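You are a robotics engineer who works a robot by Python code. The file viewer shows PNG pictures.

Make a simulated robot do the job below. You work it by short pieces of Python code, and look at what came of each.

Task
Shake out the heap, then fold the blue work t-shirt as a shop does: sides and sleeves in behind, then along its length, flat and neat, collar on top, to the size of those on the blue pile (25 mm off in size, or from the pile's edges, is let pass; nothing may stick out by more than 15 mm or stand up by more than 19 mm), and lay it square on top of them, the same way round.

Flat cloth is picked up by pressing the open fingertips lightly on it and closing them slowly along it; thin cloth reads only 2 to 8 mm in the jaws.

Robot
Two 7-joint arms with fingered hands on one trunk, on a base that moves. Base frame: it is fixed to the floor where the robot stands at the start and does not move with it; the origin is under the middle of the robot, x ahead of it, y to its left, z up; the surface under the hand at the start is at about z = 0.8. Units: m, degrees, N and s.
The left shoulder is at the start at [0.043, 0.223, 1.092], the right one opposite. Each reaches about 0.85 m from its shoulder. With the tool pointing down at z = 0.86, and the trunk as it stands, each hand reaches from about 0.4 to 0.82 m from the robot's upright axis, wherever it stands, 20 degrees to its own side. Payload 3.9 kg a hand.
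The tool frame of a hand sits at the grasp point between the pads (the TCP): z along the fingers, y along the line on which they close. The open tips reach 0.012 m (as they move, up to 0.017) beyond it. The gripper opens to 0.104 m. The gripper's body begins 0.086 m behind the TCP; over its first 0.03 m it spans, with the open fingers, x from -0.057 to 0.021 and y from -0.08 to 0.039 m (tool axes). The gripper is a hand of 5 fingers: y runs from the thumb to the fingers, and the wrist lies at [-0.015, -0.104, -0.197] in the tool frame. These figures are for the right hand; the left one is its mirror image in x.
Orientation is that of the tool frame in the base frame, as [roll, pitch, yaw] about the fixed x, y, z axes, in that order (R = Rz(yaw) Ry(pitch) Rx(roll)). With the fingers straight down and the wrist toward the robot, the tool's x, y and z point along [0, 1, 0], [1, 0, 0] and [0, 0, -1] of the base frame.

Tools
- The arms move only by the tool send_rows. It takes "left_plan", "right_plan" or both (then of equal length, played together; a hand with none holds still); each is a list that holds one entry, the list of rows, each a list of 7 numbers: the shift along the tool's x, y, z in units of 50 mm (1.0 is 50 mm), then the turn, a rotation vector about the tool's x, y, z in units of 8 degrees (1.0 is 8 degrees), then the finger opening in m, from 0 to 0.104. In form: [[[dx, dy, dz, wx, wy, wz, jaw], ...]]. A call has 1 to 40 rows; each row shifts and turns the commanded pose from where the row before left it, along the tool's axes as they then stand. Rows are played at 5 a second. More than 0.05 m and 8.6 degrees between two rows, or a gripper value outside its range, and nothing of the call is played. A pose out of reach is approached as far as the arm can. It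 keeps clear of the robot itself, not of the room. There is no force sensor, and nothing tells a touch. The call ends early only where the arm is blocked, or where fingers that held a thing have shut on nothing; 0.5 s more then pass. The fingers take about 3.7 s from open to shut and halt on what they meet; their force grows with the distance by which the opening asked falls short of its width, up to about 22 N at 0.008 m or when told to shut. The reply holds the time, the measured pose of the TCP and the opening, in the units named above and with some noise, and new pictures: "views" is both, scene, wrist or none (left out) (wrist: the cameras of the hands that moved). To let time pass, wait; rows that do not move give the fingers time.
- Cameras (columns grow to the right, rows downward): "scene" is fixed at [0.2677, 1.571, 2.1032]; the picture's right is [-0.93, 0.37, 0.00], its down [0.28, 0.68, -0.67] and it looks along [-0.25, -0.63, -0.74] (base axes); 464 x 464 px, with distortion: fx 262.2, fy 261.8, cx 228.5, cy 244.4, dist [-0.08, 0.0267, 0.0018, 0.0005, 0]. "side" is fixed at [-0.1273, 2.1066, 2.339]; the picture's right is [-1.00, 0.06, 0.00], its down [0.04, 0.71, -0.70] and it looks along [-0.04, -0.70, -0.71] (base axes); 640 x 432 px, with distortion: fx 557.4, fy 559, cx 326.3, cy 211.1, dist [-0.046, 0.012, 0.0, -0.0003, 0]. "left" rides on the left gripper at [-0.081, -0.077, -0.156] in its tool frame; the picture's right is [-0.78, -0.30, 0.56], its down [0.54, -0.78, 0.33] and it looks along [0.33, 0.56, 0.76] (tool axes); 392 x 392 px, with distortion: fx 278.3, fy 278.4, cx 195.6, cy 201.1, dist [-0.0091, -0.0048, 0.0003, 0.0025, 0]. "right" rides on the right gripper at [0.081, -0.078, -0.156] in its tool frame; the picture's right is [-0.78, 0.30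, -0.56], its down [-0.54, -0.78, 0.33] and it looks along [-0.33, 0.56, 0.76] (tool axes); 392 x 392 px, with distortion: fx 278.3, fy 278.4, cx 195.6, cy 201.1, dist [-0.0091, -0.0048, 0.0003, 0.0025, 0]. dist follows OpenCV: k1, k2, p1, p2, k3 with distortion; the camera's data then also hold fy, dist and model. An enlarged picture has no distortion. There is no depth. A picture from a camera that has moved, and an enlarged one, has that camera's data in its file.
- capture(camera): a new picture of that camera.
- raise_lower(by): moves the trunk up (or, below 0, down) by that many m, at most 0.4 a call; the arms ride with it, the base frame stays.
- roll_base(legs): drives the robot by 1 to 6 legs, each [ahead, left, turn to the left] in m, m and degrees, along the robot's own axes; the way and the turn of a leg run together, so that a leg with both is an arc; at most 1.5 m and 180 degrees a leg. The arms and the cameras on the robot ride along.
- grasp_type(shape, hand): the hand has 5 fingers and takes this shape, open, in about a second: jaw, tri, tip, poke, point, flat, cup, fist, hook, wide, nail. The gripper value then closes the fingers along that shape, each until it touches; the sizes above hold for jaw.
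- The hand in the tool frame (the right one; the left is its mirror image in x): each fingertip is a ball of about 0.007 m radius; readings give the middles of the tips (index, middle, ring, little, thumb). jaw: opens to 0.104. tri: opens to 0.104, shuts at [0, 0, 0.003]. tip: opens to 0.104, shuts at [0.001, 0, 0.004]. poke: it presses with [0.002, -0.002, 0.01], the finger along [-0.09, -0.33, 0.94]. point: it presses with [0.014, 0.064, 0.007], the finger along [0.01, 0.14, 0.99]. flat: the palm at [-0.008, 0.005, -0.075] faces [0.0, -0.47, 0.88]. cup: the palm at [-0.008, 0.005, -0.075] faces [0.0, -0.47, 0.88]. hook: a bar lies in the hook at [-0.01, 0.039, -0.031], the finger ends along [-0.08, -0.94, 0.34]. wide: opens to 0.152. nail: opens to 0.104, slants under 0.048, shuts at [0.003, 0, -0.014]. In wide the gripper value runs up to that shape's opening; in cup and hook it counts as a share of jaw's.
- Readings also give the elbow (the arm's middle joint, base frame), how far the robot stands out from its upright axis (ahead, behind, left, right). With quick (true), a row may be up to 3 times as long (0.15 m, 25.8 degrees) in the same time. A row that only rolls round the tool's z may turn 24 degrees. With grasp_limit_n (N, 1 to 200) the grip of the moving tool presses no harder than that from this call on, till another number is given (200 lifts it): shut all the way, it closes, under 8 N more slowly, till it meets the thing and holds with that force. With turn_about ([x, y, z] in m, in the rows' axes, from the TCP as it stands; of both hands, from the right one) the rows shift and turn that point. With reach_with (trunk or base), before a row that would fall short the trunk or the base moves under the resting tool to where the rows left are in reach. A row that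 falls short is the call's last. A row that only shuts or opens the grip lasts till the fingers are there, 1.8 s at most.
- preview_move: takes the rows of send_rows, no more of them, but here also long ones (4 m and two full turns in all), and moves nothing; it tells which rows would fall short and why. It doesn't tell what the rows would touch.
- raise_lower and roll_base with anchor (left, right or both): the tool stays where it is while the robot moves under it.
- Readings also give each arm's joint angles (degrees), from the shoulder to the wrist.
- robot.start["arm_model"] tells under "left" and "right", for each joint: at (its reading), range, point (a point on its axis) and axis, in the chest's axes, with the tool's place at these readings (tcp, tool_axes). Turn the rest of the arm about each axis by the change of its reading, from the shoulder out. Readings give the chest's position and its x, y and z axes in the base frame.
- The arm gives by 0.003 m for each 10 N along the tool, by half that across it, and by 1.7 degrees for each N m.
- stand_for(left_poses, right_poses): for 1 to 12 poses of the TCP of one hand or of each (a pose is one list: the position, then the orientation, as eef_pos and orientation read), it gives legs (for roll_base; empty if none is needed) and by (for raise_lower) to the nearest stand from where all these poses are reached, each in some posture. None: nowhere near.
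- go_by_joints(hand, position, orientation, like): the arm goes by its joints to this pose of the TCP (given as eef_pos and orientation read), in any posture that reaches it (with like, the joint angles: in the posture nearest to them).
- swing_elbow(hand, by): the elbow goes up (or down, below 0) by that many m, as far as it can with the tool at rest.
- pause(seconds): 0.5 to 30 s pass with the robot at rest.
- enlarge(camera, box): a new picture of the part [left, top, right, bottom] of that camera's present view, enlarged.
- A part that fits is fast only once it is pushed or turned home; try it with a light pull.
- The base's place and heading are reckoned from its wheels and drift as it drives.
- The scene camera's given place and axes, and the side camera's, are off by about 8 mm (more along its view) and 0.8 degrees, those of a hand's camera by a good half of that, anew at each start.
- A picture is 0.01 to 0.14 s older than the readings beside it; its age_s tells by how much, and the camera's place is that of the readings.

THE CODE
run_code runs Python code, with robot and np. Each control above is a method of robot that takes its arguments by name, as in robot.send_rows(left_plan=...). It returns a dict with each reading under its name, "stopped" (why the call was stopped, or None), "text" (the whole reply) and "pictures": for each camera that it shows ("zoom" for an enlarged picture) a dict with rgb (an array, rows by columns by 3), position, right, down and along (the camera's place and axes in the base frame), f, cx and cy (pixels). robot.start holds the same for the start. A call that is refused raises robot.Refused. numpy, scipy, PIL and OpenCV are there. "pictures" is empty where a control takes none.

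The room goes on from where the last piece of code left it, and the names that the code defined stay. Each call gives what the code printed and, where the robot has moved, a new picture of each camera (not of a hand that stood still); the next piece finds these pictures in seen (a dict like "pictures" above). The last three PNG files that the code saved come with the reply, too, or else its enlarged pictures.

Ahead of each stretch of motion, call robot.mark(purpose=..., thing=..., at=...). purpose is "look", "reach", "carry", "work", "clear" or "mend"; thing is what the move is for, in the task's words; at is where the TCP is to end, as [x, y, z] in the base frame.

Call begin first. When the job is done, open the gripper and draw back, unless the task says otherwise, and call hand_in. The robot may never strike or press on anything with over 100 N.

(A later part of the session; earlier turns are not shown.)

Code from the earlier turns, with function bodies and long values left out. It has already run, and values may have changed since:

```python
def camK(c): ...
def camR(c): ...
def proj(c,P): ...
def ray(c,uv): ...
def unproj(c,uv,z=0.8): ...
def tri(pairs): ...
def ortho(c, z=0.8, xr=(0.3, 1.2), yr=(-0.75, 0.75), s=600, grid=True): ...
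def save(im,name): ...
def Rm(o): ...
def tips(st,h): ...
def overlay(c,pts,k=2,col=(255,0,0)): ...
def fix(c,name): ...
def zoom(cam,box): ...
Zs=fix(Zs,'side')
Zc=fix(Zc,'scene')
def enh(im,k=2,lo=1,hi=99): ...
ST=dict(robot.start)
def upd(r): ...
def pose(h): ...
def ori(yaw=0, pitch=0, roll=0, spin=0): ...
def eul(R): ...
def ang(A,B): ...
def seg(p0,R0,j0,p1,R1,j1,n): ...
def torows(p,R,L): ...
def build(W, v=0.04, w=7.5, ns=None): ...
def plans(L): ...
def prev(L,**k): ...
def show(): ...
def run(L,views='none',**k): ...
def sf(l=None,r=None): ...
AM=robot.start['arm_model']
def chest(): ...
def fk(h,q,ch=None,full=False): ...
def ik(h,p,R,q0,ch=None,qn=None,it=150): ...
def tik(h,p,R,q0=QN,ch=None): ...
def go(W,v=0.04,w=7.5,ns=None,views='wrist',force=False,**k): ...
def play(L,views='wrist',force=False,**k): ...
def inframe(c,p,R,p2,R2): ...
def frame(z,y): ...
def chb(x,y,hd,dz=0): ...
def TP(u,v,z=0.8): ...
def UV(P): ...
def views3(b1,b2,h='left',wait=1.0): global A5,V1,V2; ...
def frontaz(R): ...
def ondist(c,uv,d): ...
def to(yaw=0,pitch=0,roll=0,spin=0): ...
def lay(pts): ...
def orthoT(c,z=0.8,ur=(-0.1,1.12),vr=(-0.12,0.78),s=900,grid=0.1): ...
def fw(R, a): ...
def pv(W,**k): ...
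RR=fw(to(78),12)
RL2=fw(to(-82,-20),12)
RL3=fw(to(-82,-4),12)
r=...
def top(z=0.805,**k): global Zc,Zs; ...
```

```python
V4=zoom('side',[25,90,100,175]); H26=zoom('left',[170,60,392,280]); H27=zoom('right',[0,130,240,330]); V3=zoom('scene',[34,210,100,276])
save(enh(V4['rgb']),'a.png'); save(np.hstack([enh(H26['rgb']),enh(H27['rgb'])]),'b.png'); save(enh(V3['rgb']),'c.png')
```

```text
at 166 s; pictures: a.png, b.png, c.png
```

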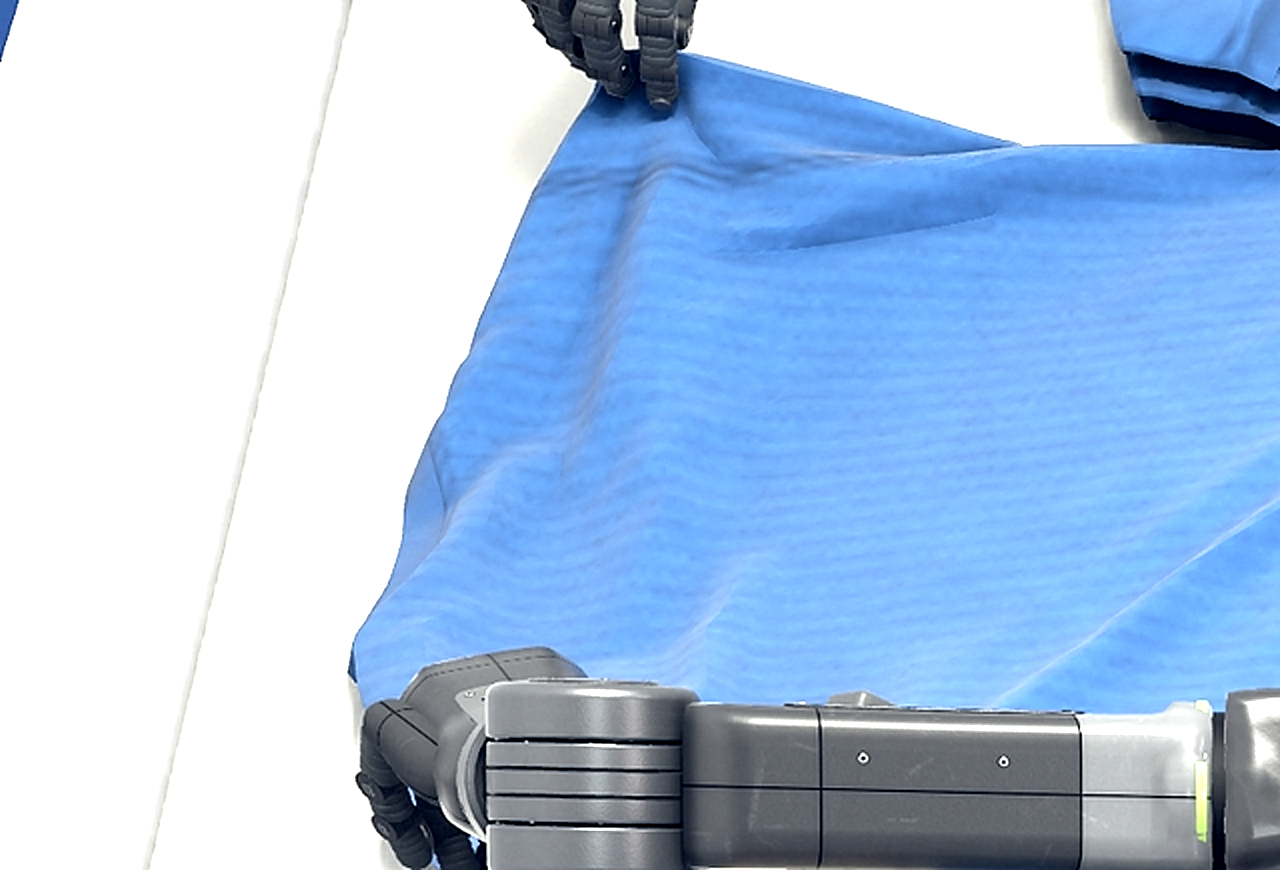

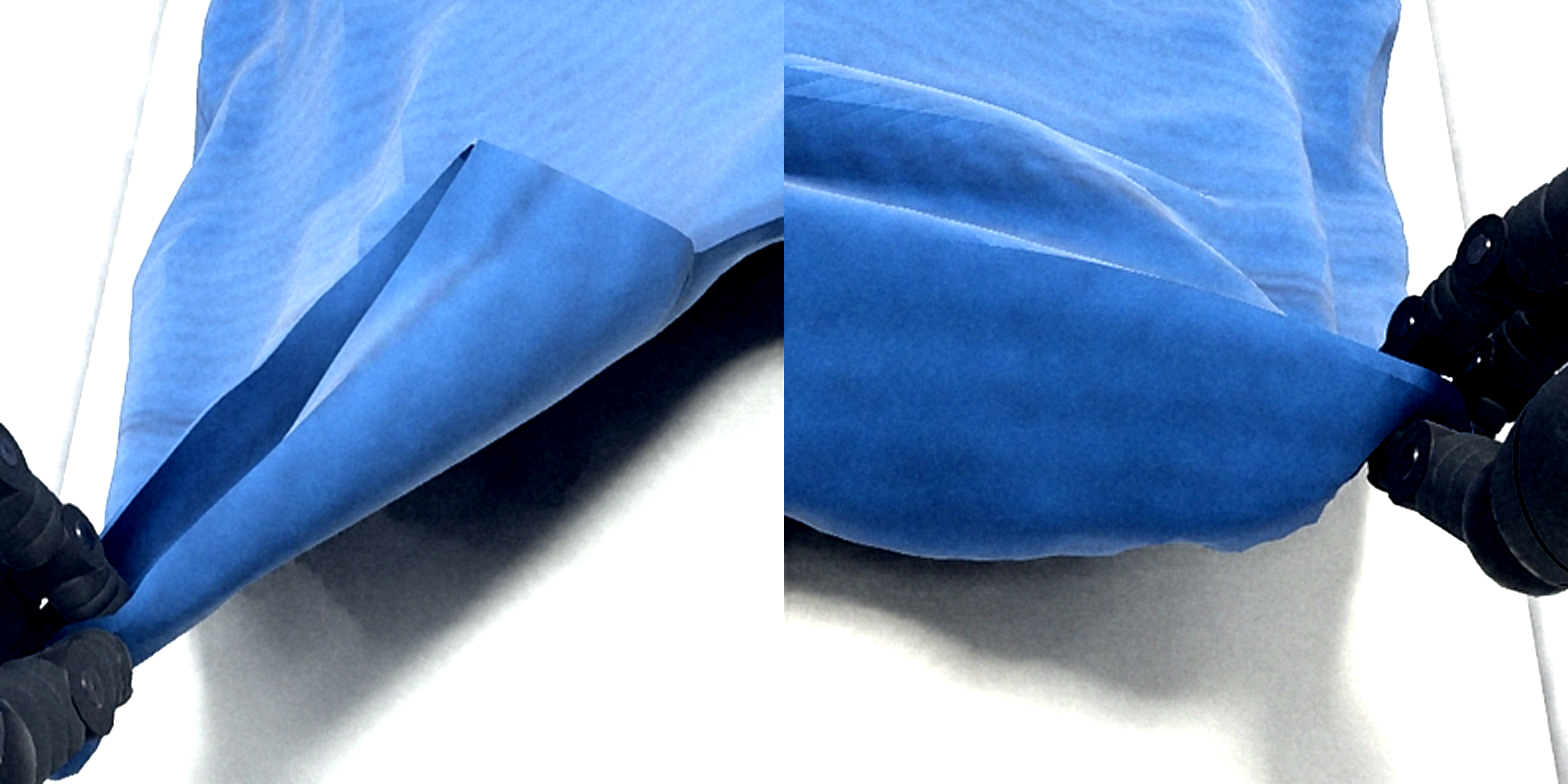

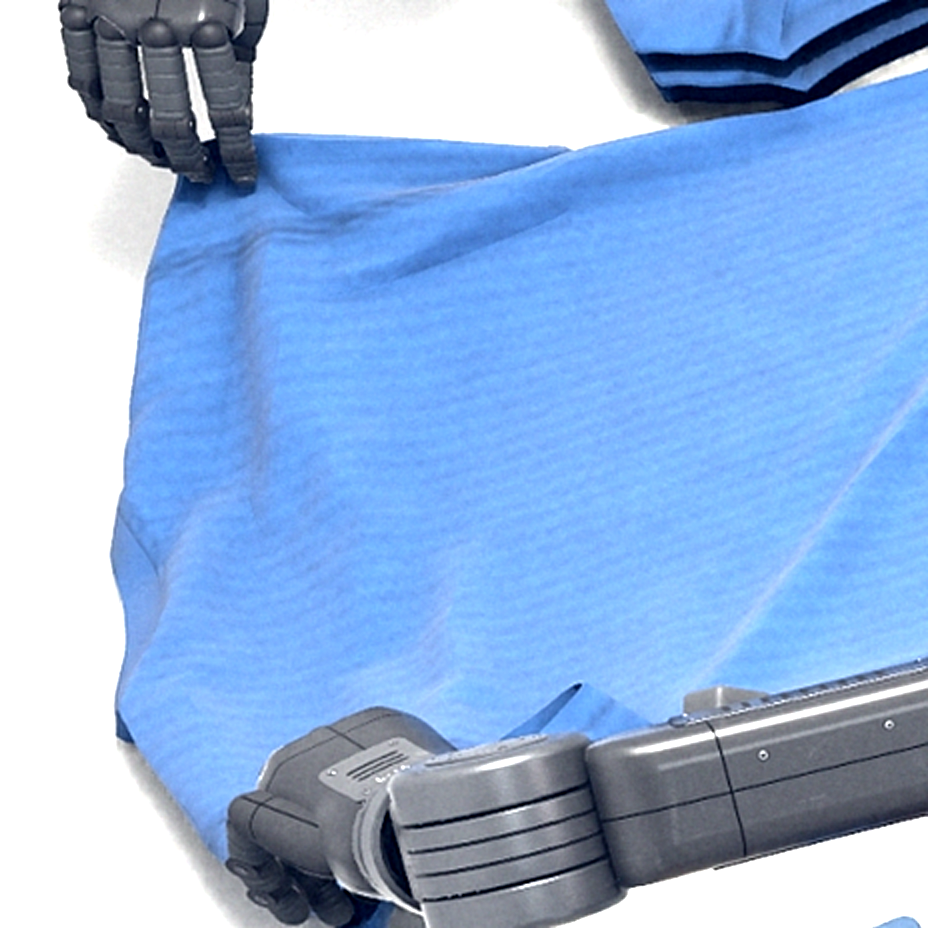

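```python
r=go({'left':[(TP(0.025,0.505,0.895),fw(to(-60,25),15),0)],
      'right':[(TP(0.63,0.53,0.895),fw(to(70,22),15),0)]},v=0.012,w=5)
if r:
    top(ur=(-0.1,0.8),s=850); V4=zoom('side',[20,90,100,190]); save(enh(V4['rgb']),'c.png')
```

```text
left [0.8366, 0.4761, 0.8949] [147.1, -13.1, 41.2] w 0.0032 elb [0.422, 0.499, 0.955] q [74.2, 41.6, -33.0, 46.5, 112.3, -70.5, -82.6]
right [0.9678, -0.1143, 0.8956] [152.7, 13.9, 169.6] w 0.0 elb [0.617, -0.279, 0.975] q [81.7, 27.6, -23.8, 33.6, 93.7, -80.9, -86.9]
t 167.9 base [0.2111, 0.0213, 10.7] chest [0.2344, 0.0249, 1.0551] [0.9687, 0.1793, -0.172] trunk [-0.173, 0.218] stopped None
at 169 s; pictures: scene, right, left, side, a.png, b.png, c.png
```

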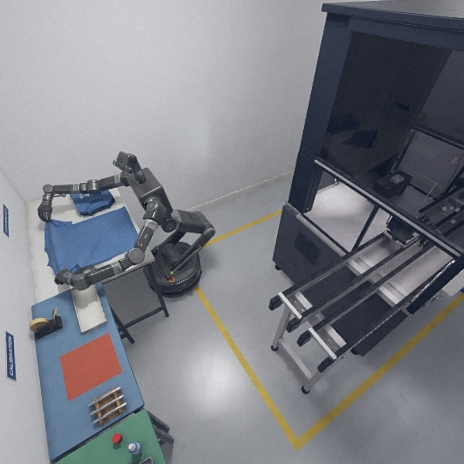

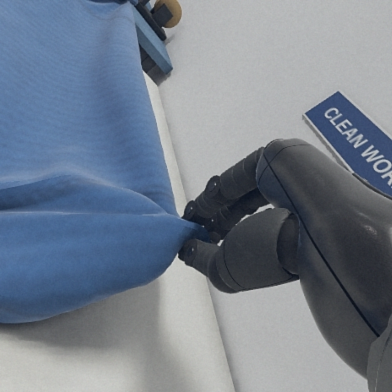

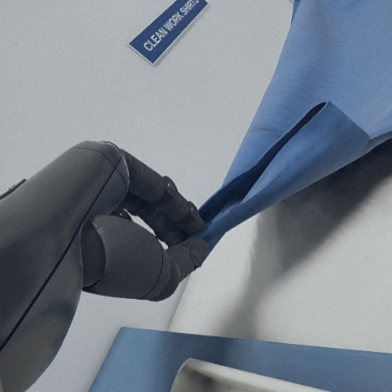

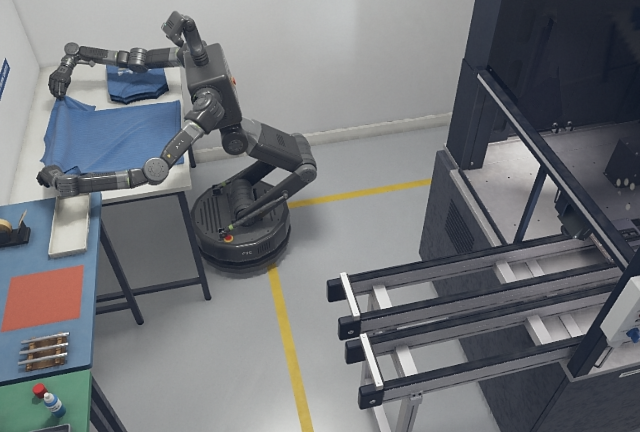

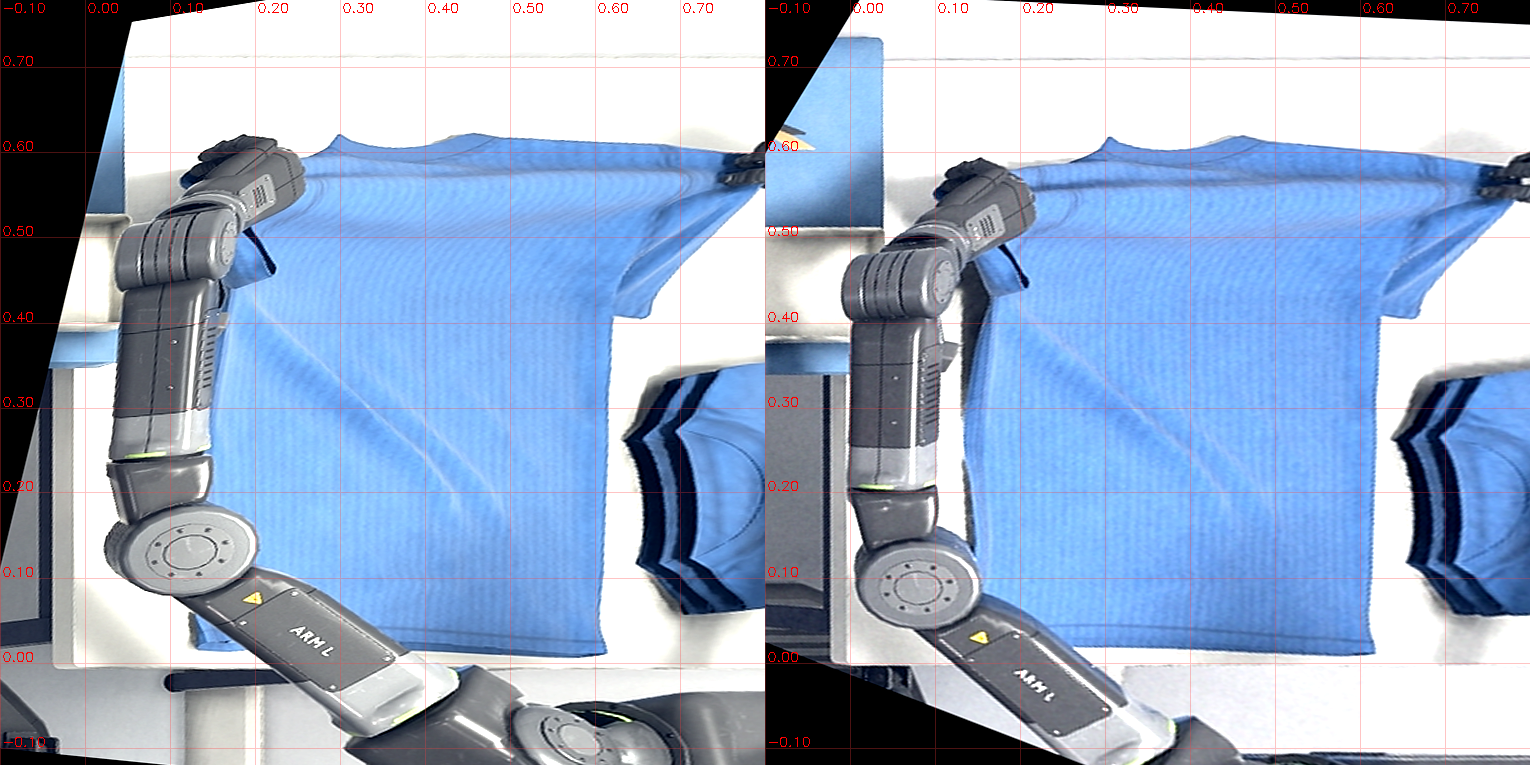

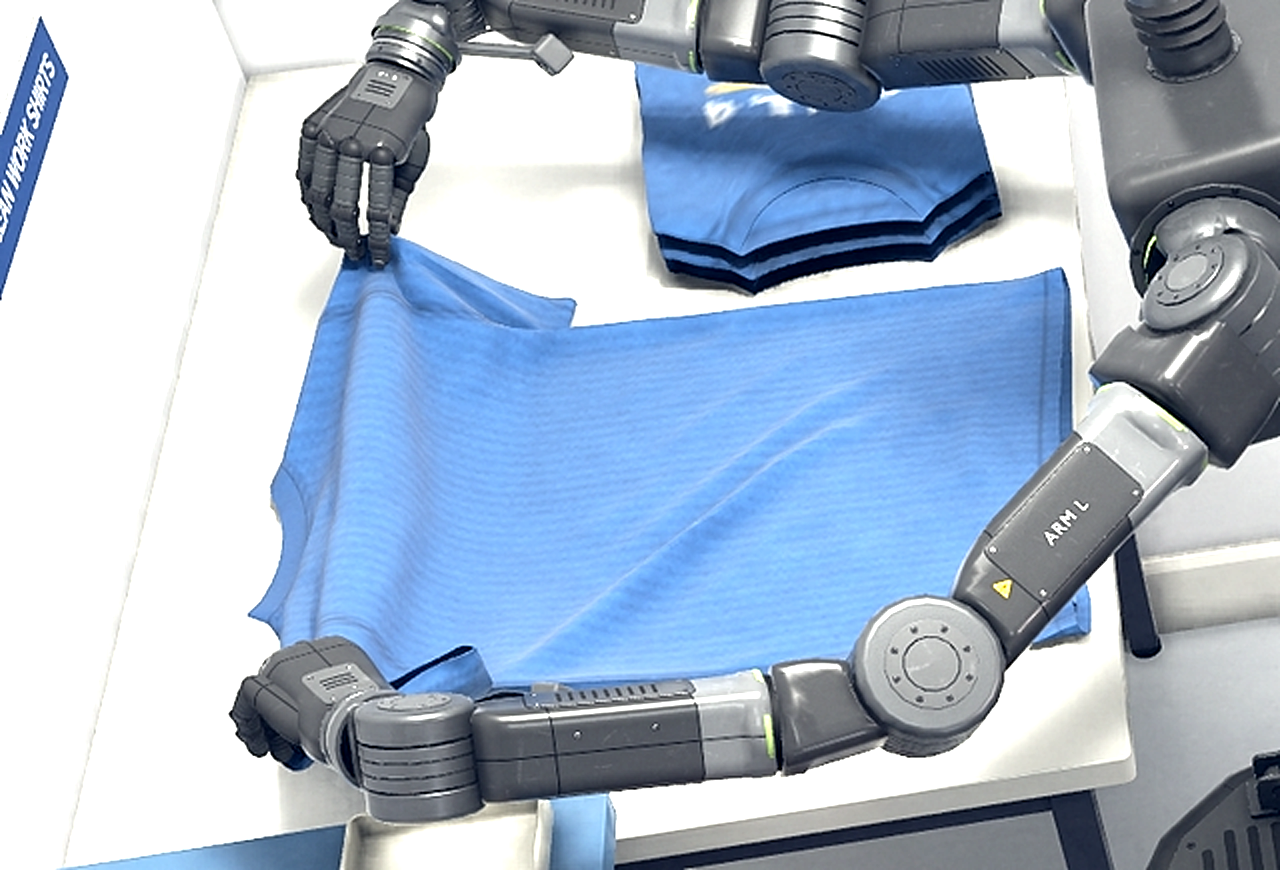

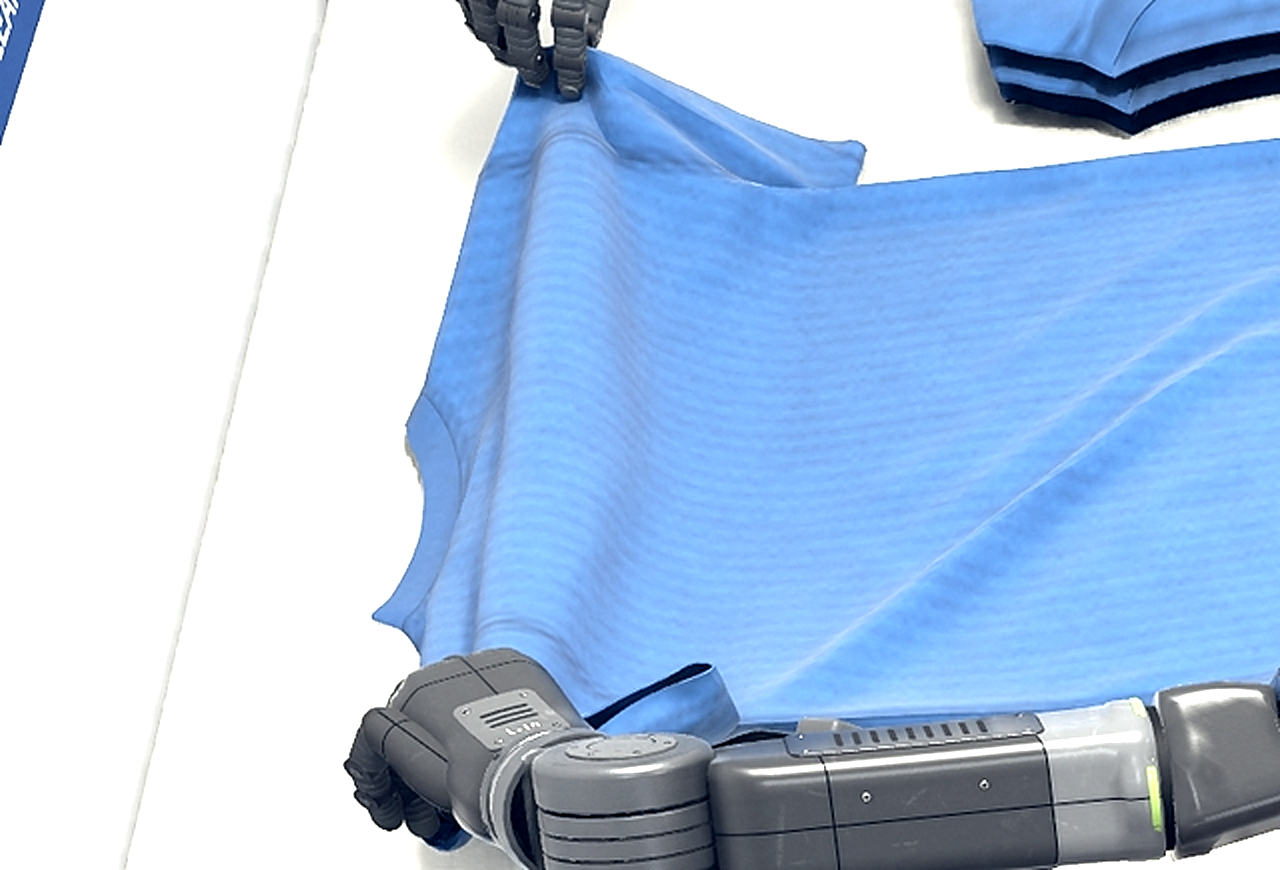

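```python
show()
top()
```

```text
left [0.8366, 0.4761, 0.8949] [147.1, -13.1, 41.2] w 0.0032 elb [0.422, 0.499, 0.955] q [74.2, 41.6, -33.0, 46.5, 112.3, -70.5, -82.6]
right [0.9678, -0.1143, 0.8956] [152.7, 13.9, 169.6] w 0.0 elb [0.617, -0.279, 0.975] q [81.7, 27.6, -23.8, 33.6, 93.7, -80.9, -86.9]
t 167.9 base [0.2111, 0.0213, 10.7] chest [0.2344, 0.0249, 1.0551] [0.9687, 0.1793, -0.172] trunk [-0.173, 0.218] stopped None
at 169 s; pictures: b.png
```

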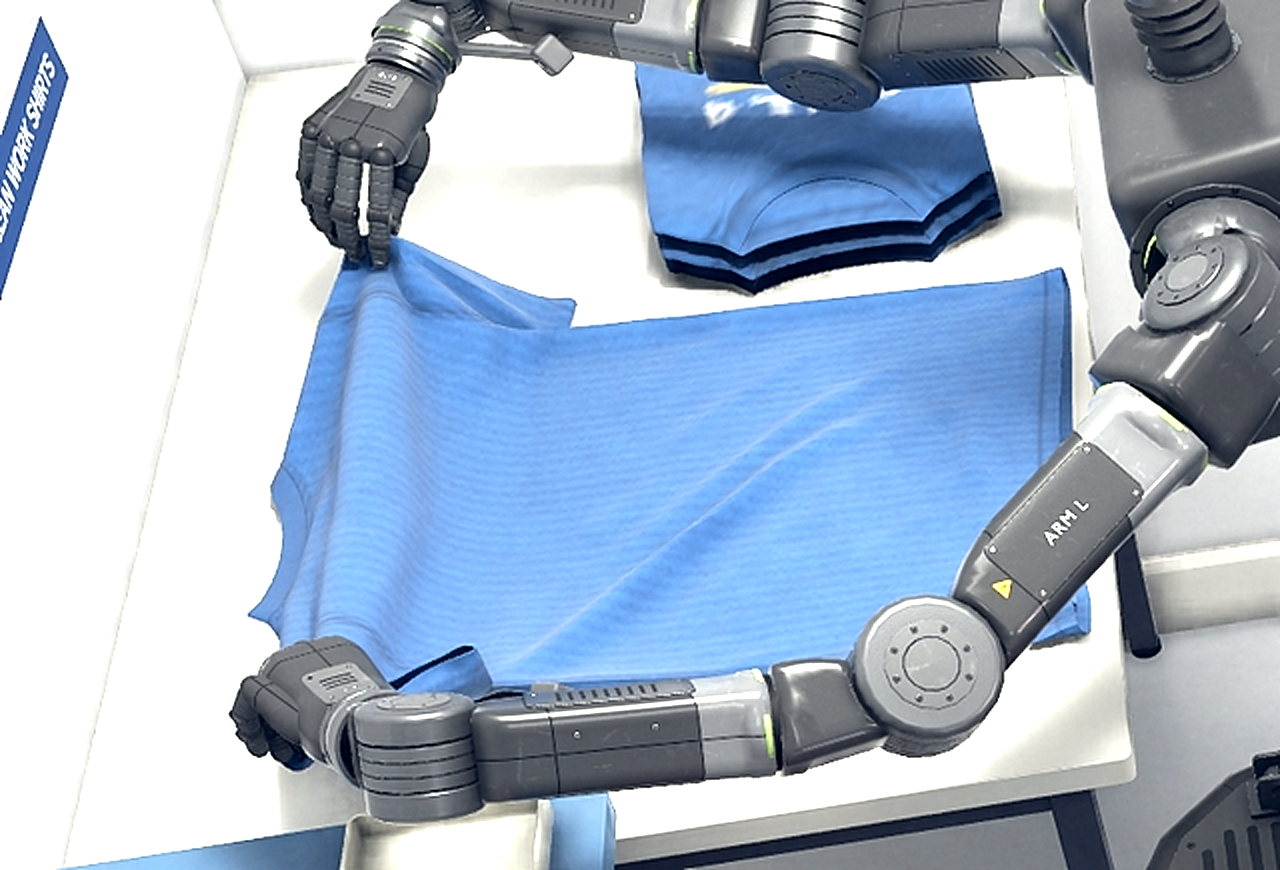

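```python
top(ur=(-0.1,0.8),s=850)
cl=robot.capture(camera='left')['pictures']['left']; cr=robot.capture(camera='right')['pictures']['right']
save(np.hstack([enh(cl['rgb']),enh(cr['rgb'])]),'c.png')
```

```text
at 169 s; pictures: a.png, b.png, c.png
```

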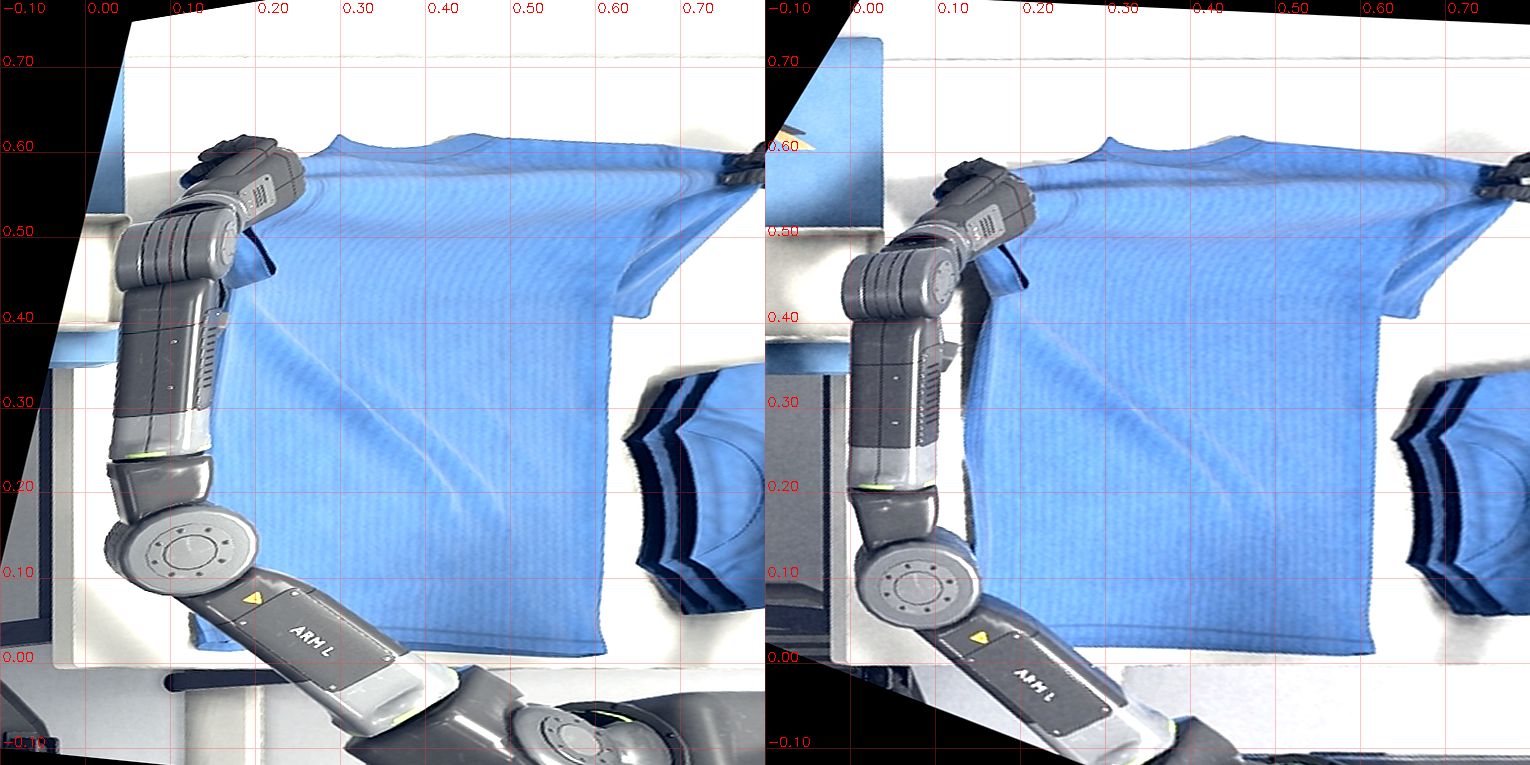

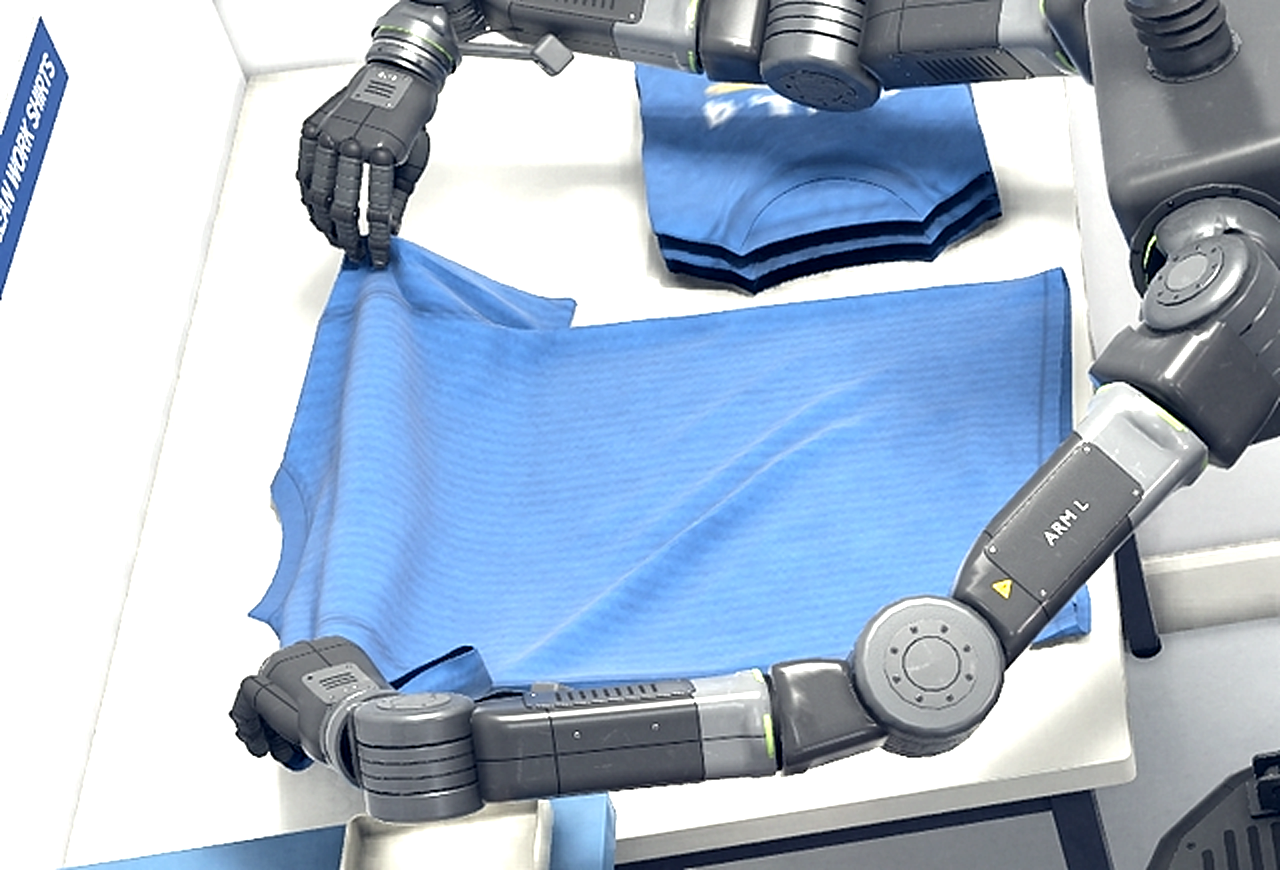

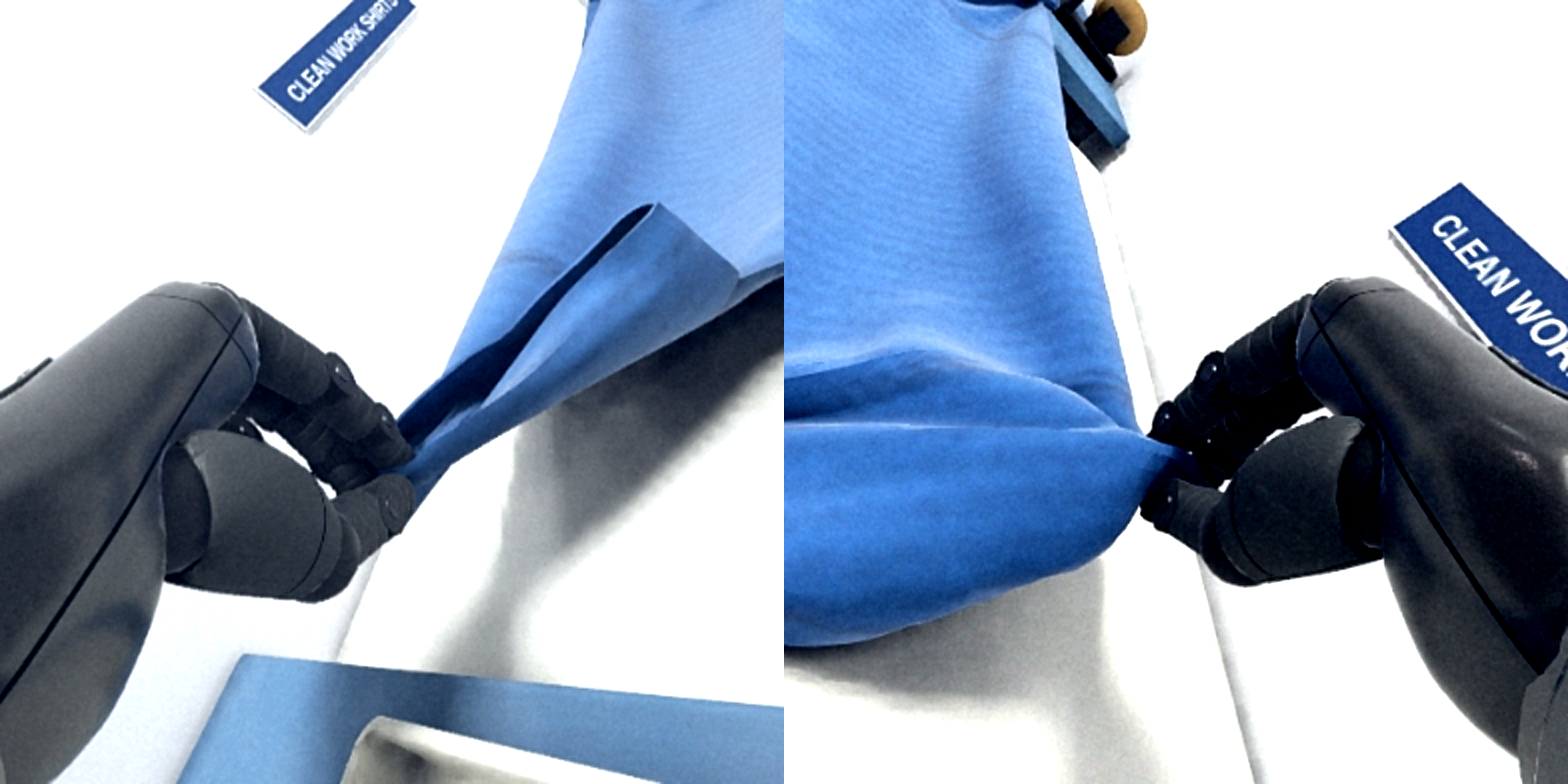

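```python
def Q(h): return np.array(ST[h+'_joints']) if h+'_joints' in ST else None
print([k for k in ST.keys()])
print(AM['right']['range'])
qr=[81.7,27.6,-23.8,33.6,93.7,-80.9,-86.9]; ql=[74.2,41.6,-33.0,46.5,112.3,-70.5,-82.6]
for yaw,pit,t in [(70,-10,15),(70,-10,25),(70,-20,30),(70,-10,35),(60,-10,30),(80,-20,35),(90,-20,35)]:
    print(yaw,pit,t,end=' '); tik('right',TP(0.39,0.555,0.83),fw(to(yaw,pit),t),qr)
for yaw,pit,t in [(-60,-10,15),(-60,-10,25),(-70,-20,30),(-70,-10,35),(-60,-10,30),(-80,-20,35)]:
    print(yaw,pit,t,end=' '); tik('left',TP(0.44,0.52,0.835),fw(to(yaw,pit),t),ql)
```

```text
['stopped', 'text', 't', 'left_eef_pos', 'left_orientation', 'left_gripper_width', 'left_shape', 'left_fingertips', 'left_joint angles', 'left_elbow', 'right_eef_pos', 'right_orientation', 'right_gripper_width', 'right_shape', 'right_fingertips', 'right_joint angles', 'right_elbow', 'trunk travel left (down, up)', 'robot x, y, heading', 'stands out', 'chest position', 'chest axes', 'pictures', 'arm_model', "left joints allow a turn about the tool's z of", 'right hand out of reach, approached as far as the arm can', "right joints allow a turn about the tool's z of"]
[[-66.0, 170.0], [-23.0, 147.0], [-147.0, 147.0], [2.0, 144.0], [-164.0, 164.0], [-115.0, 115.0], [-172.0, 172.0]]
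70 -10 15 right [0.95 0.13 0.83] [ 96.  -9. -48.   7.  68. -63. -64.] err 0.001 0.1 elb [ 0.62 -0.07  1.04]
70 -10 25 right [0.95 0.13 0.83] [ 82.   3. -46.  44.  55. -62. -49.] err 0.0 0.0 elb [ 0.62 -0.13  0.96]
70 -20 30 right [0.95 0.13 0.83] [ 84.   1. -51.  44.  45. -64. -41.] err 0.0 0.0 elb [ 0.62 -0.12  0.97]
70 -10 35 right [0.95 0.13 0.83] [ 74.   6. -42.  58.  43. -58. -46.] err 0.0 0.0 elb [ 0.61 -0.15  0.92]
60 -10 30 right [0.95 0.13 0.83] [ 75.   5. -41.  56.  40. -59. -35.] err 0.0 0.0 elb [ 0.61 -0.15  0.92]
80 -20 35 right [0.95 0.13 0.83] [ 81.   3. -51.  50.  43. -63. -49.] err 0.0 0.0 elb [ 0.62 -0.13  0.96]
90 -20 35 right [0.95 0.13 0.83] [ 83.   2. -53.  47.  47. -64. -59.] err 0.0 0.0 elb [ 0.62 -0.13  0.97]
-60 -10 15 left [0.93 0.07 0.84] [ 93. -10. -67.  28.  69. -58. -29.] err 0.0 0.0 elb [0.56 0.23 1.02]
-60 -10 25 left [0.93 0.07 0.84] [ 84.  -3. -61.  49.  49. -57. -19.] err 0.0 0.0 elb [0.55 0.27 0.97]
-70 -20 30 left [0.93 0.07 0.84] [ 90.  -8. -69.  40.  53. -60. -26.] err 0.0 0.0 elb [0.56 0.24 1.  ]
-70 -10 35 left [0.93 0.07 0.84] [ 79.  -1. -58.  57.  41. -55. -28.] err 0.0 0.0 elb [0.54 0.28 0.94]
-60 -10 30 left [0.93 0.07 0.84] [ 80.  -2. -57.  55.  40. -57. -17.] err 0.0 0.0 elb [0.54 0.28 0.95]
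-80 -20 35 left [0.93 0.07 0.84] [ 88.  -7. -69.  46.  49. -60. -34.] err 0.0 0.0 elb [0.55 0.25 0.99]
at 169 s; pictures: none, as the robot has not moved
```

```python
robot.mark(purpose='work',thing='blue work t-shirt: lay the shoulders flat',at=TP(0.625,0.555,0.84).tolist())
r=go({'left':[(TP(0.04,0.52,0.885),fw(to(-60,25),17),0)],'right':[(TP(0.625,0.555,0.84),fw(to(70,22),22),0)]},v=0.015,views='none')
top(ur=(-0.1,0.8),s=850)
```

```text
left [0.854, 0.4644, 0.8852] [146.5, -14.5, 41.3] w 0.0032 elb [0.434, 0.49, 0.955] q [75.2, 39.1, -35.3, 43.5, 113.7, -68.2, -86.0]
right [0.993, -0.1057, 0.8386] [150.0, 20.5, 168.5] w 0.0 elb [0.626, -0.249, 0.981] q [83.5, 22.2, -21.1, 15.6, 94.6, -76.1, -107.9]
t 170.7 base [0.2111, 0.0213, 10.7] chest [0.2345, 0.0251, 1.0551] [0.9686, 0.1793, -0.1721] trunk [-0.173, 0.218] stopped None
at 171 s; pictures: scene, right, left, side, a.png, b.png
```

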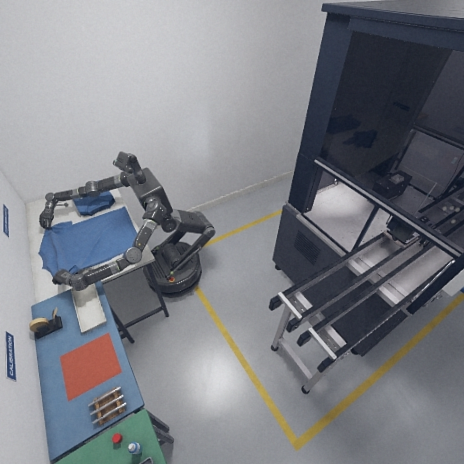

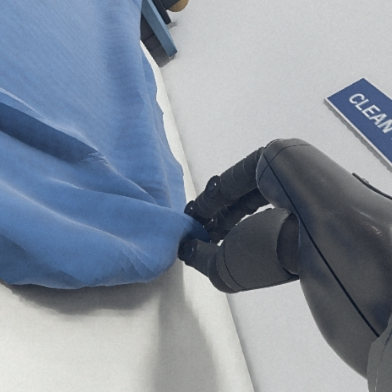

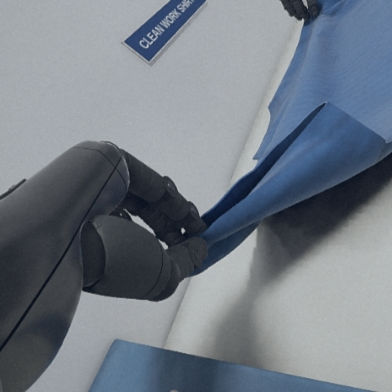

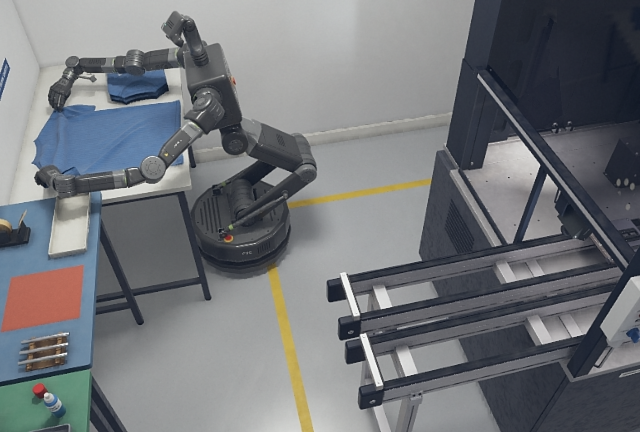

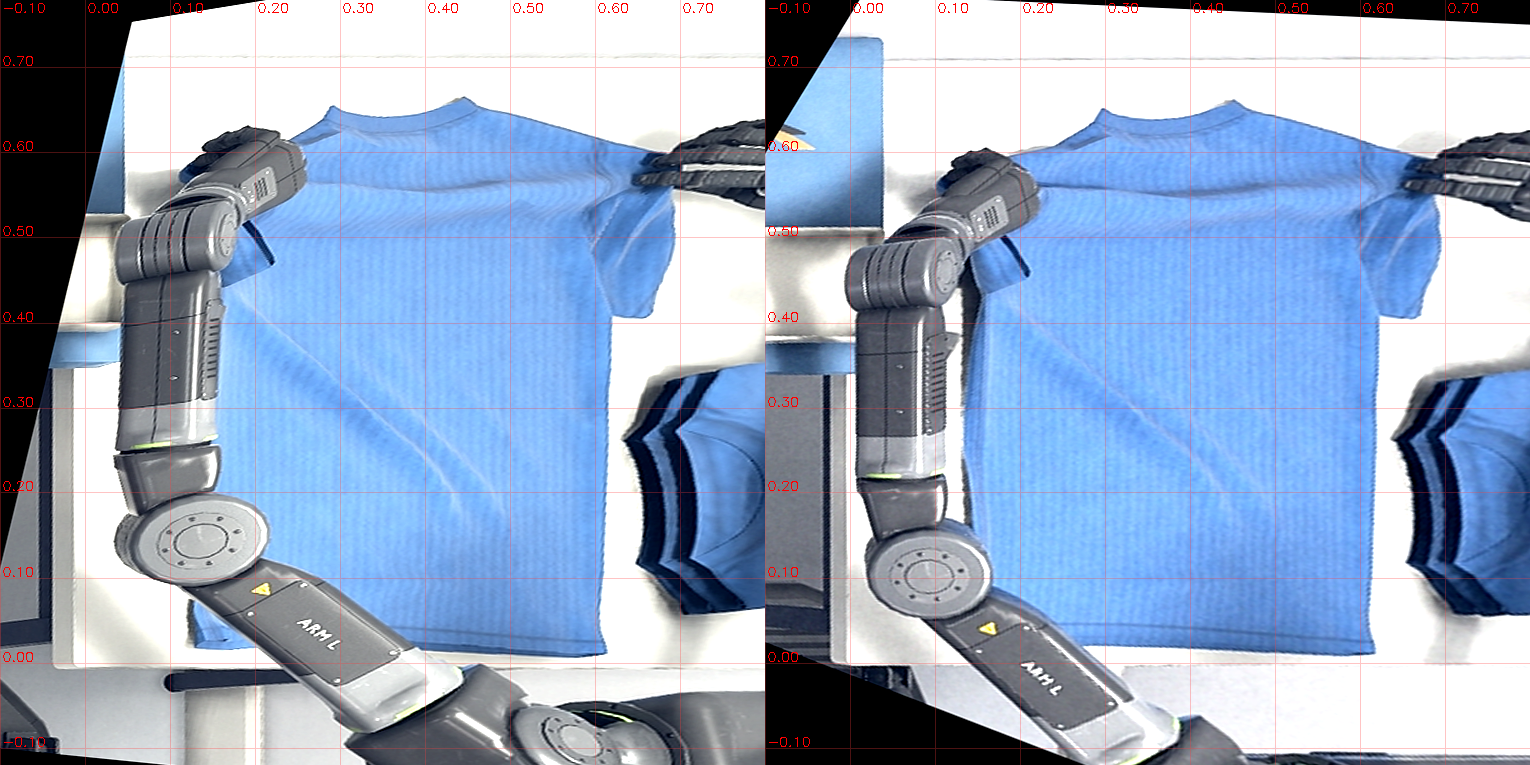

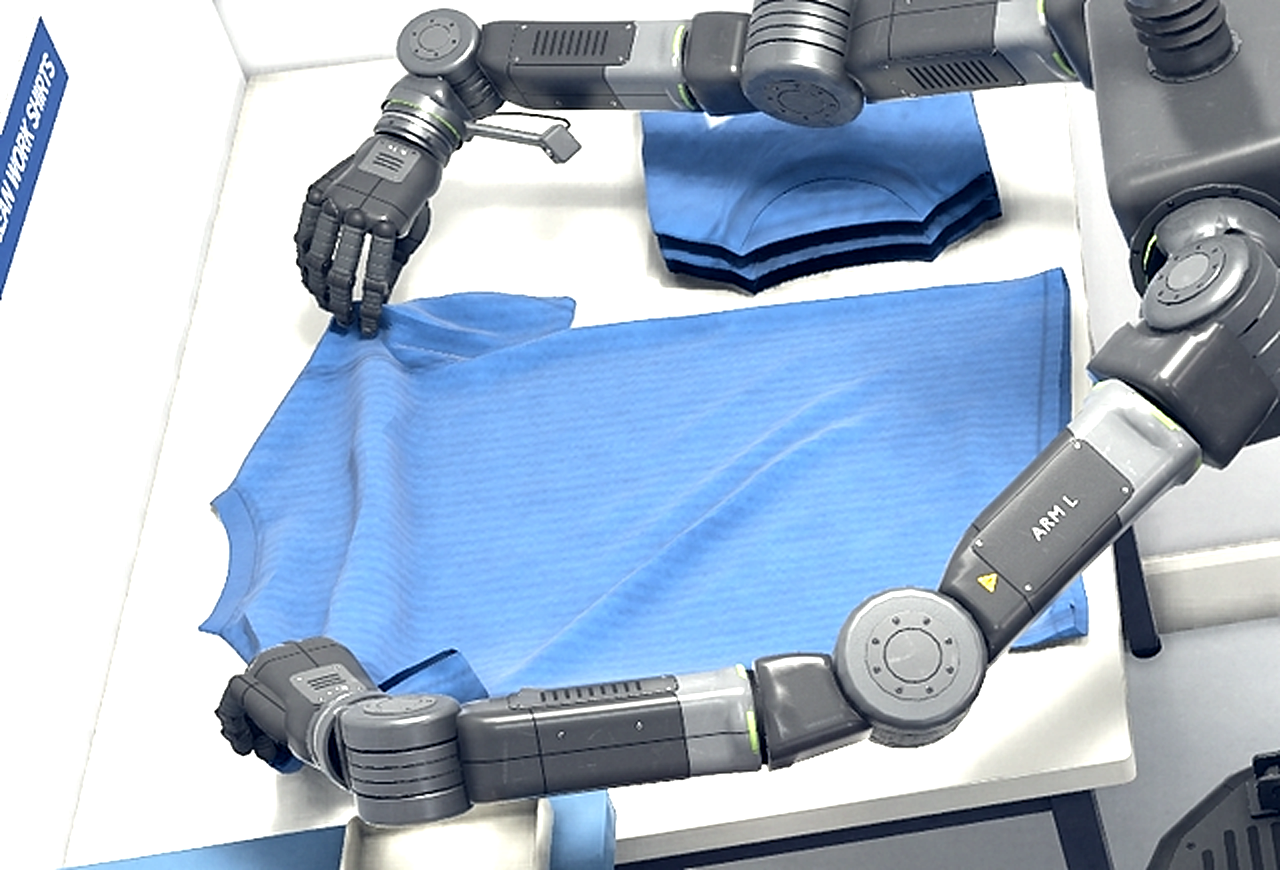

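```python
robot.mark(purpose='work',thing='blue work t-shirt: fold right sleeve in',at=TP(0.39,0.563,0.835).tolist())
pts=[(0.603,0.885,15),(0.555,0.922,5),(0.49,0.932,-5),(0.432,0.905,-14),(0.398,0.862,-20),(0.39,0.836,-22)]
W={'right':[(TP(u,0.558+0.001*i,z),fw(to(70,p),24+i*0.8),0) for i,(u,z,p) in enumerate(pts)]}
r=go(W,v=0.032,views='none')
top(ur=(-0.1,0.8),s=850)
```

```text
left [0.8544, 0.4652, 0.8851] [146.4, -14.5, 41.3] w 0.0032 elb [0.434, 0.489, 0.956] q [75.3, 39.1, -35.3, 43.5, 113.6, -68.2, -86.0]
right [0.958, 0.1273, 0.8365] [-168.7, 26.3, 167.5] w 0.0 elb [0.625, -0.106, 1.004] q [90.1, -1.1, -60.0, 34.7, 55.1, -62.3, -41.5]
t 174.4 base [0.2111, 0.0213, 10.7] chest [0.2343, 0.0264, 1.0551] [0.9687, 0.1791, -0.1721] trunk [-0.173, 0.218] stopped None
at 174 s; pictures: scene, right, side, a.png, b.png
```

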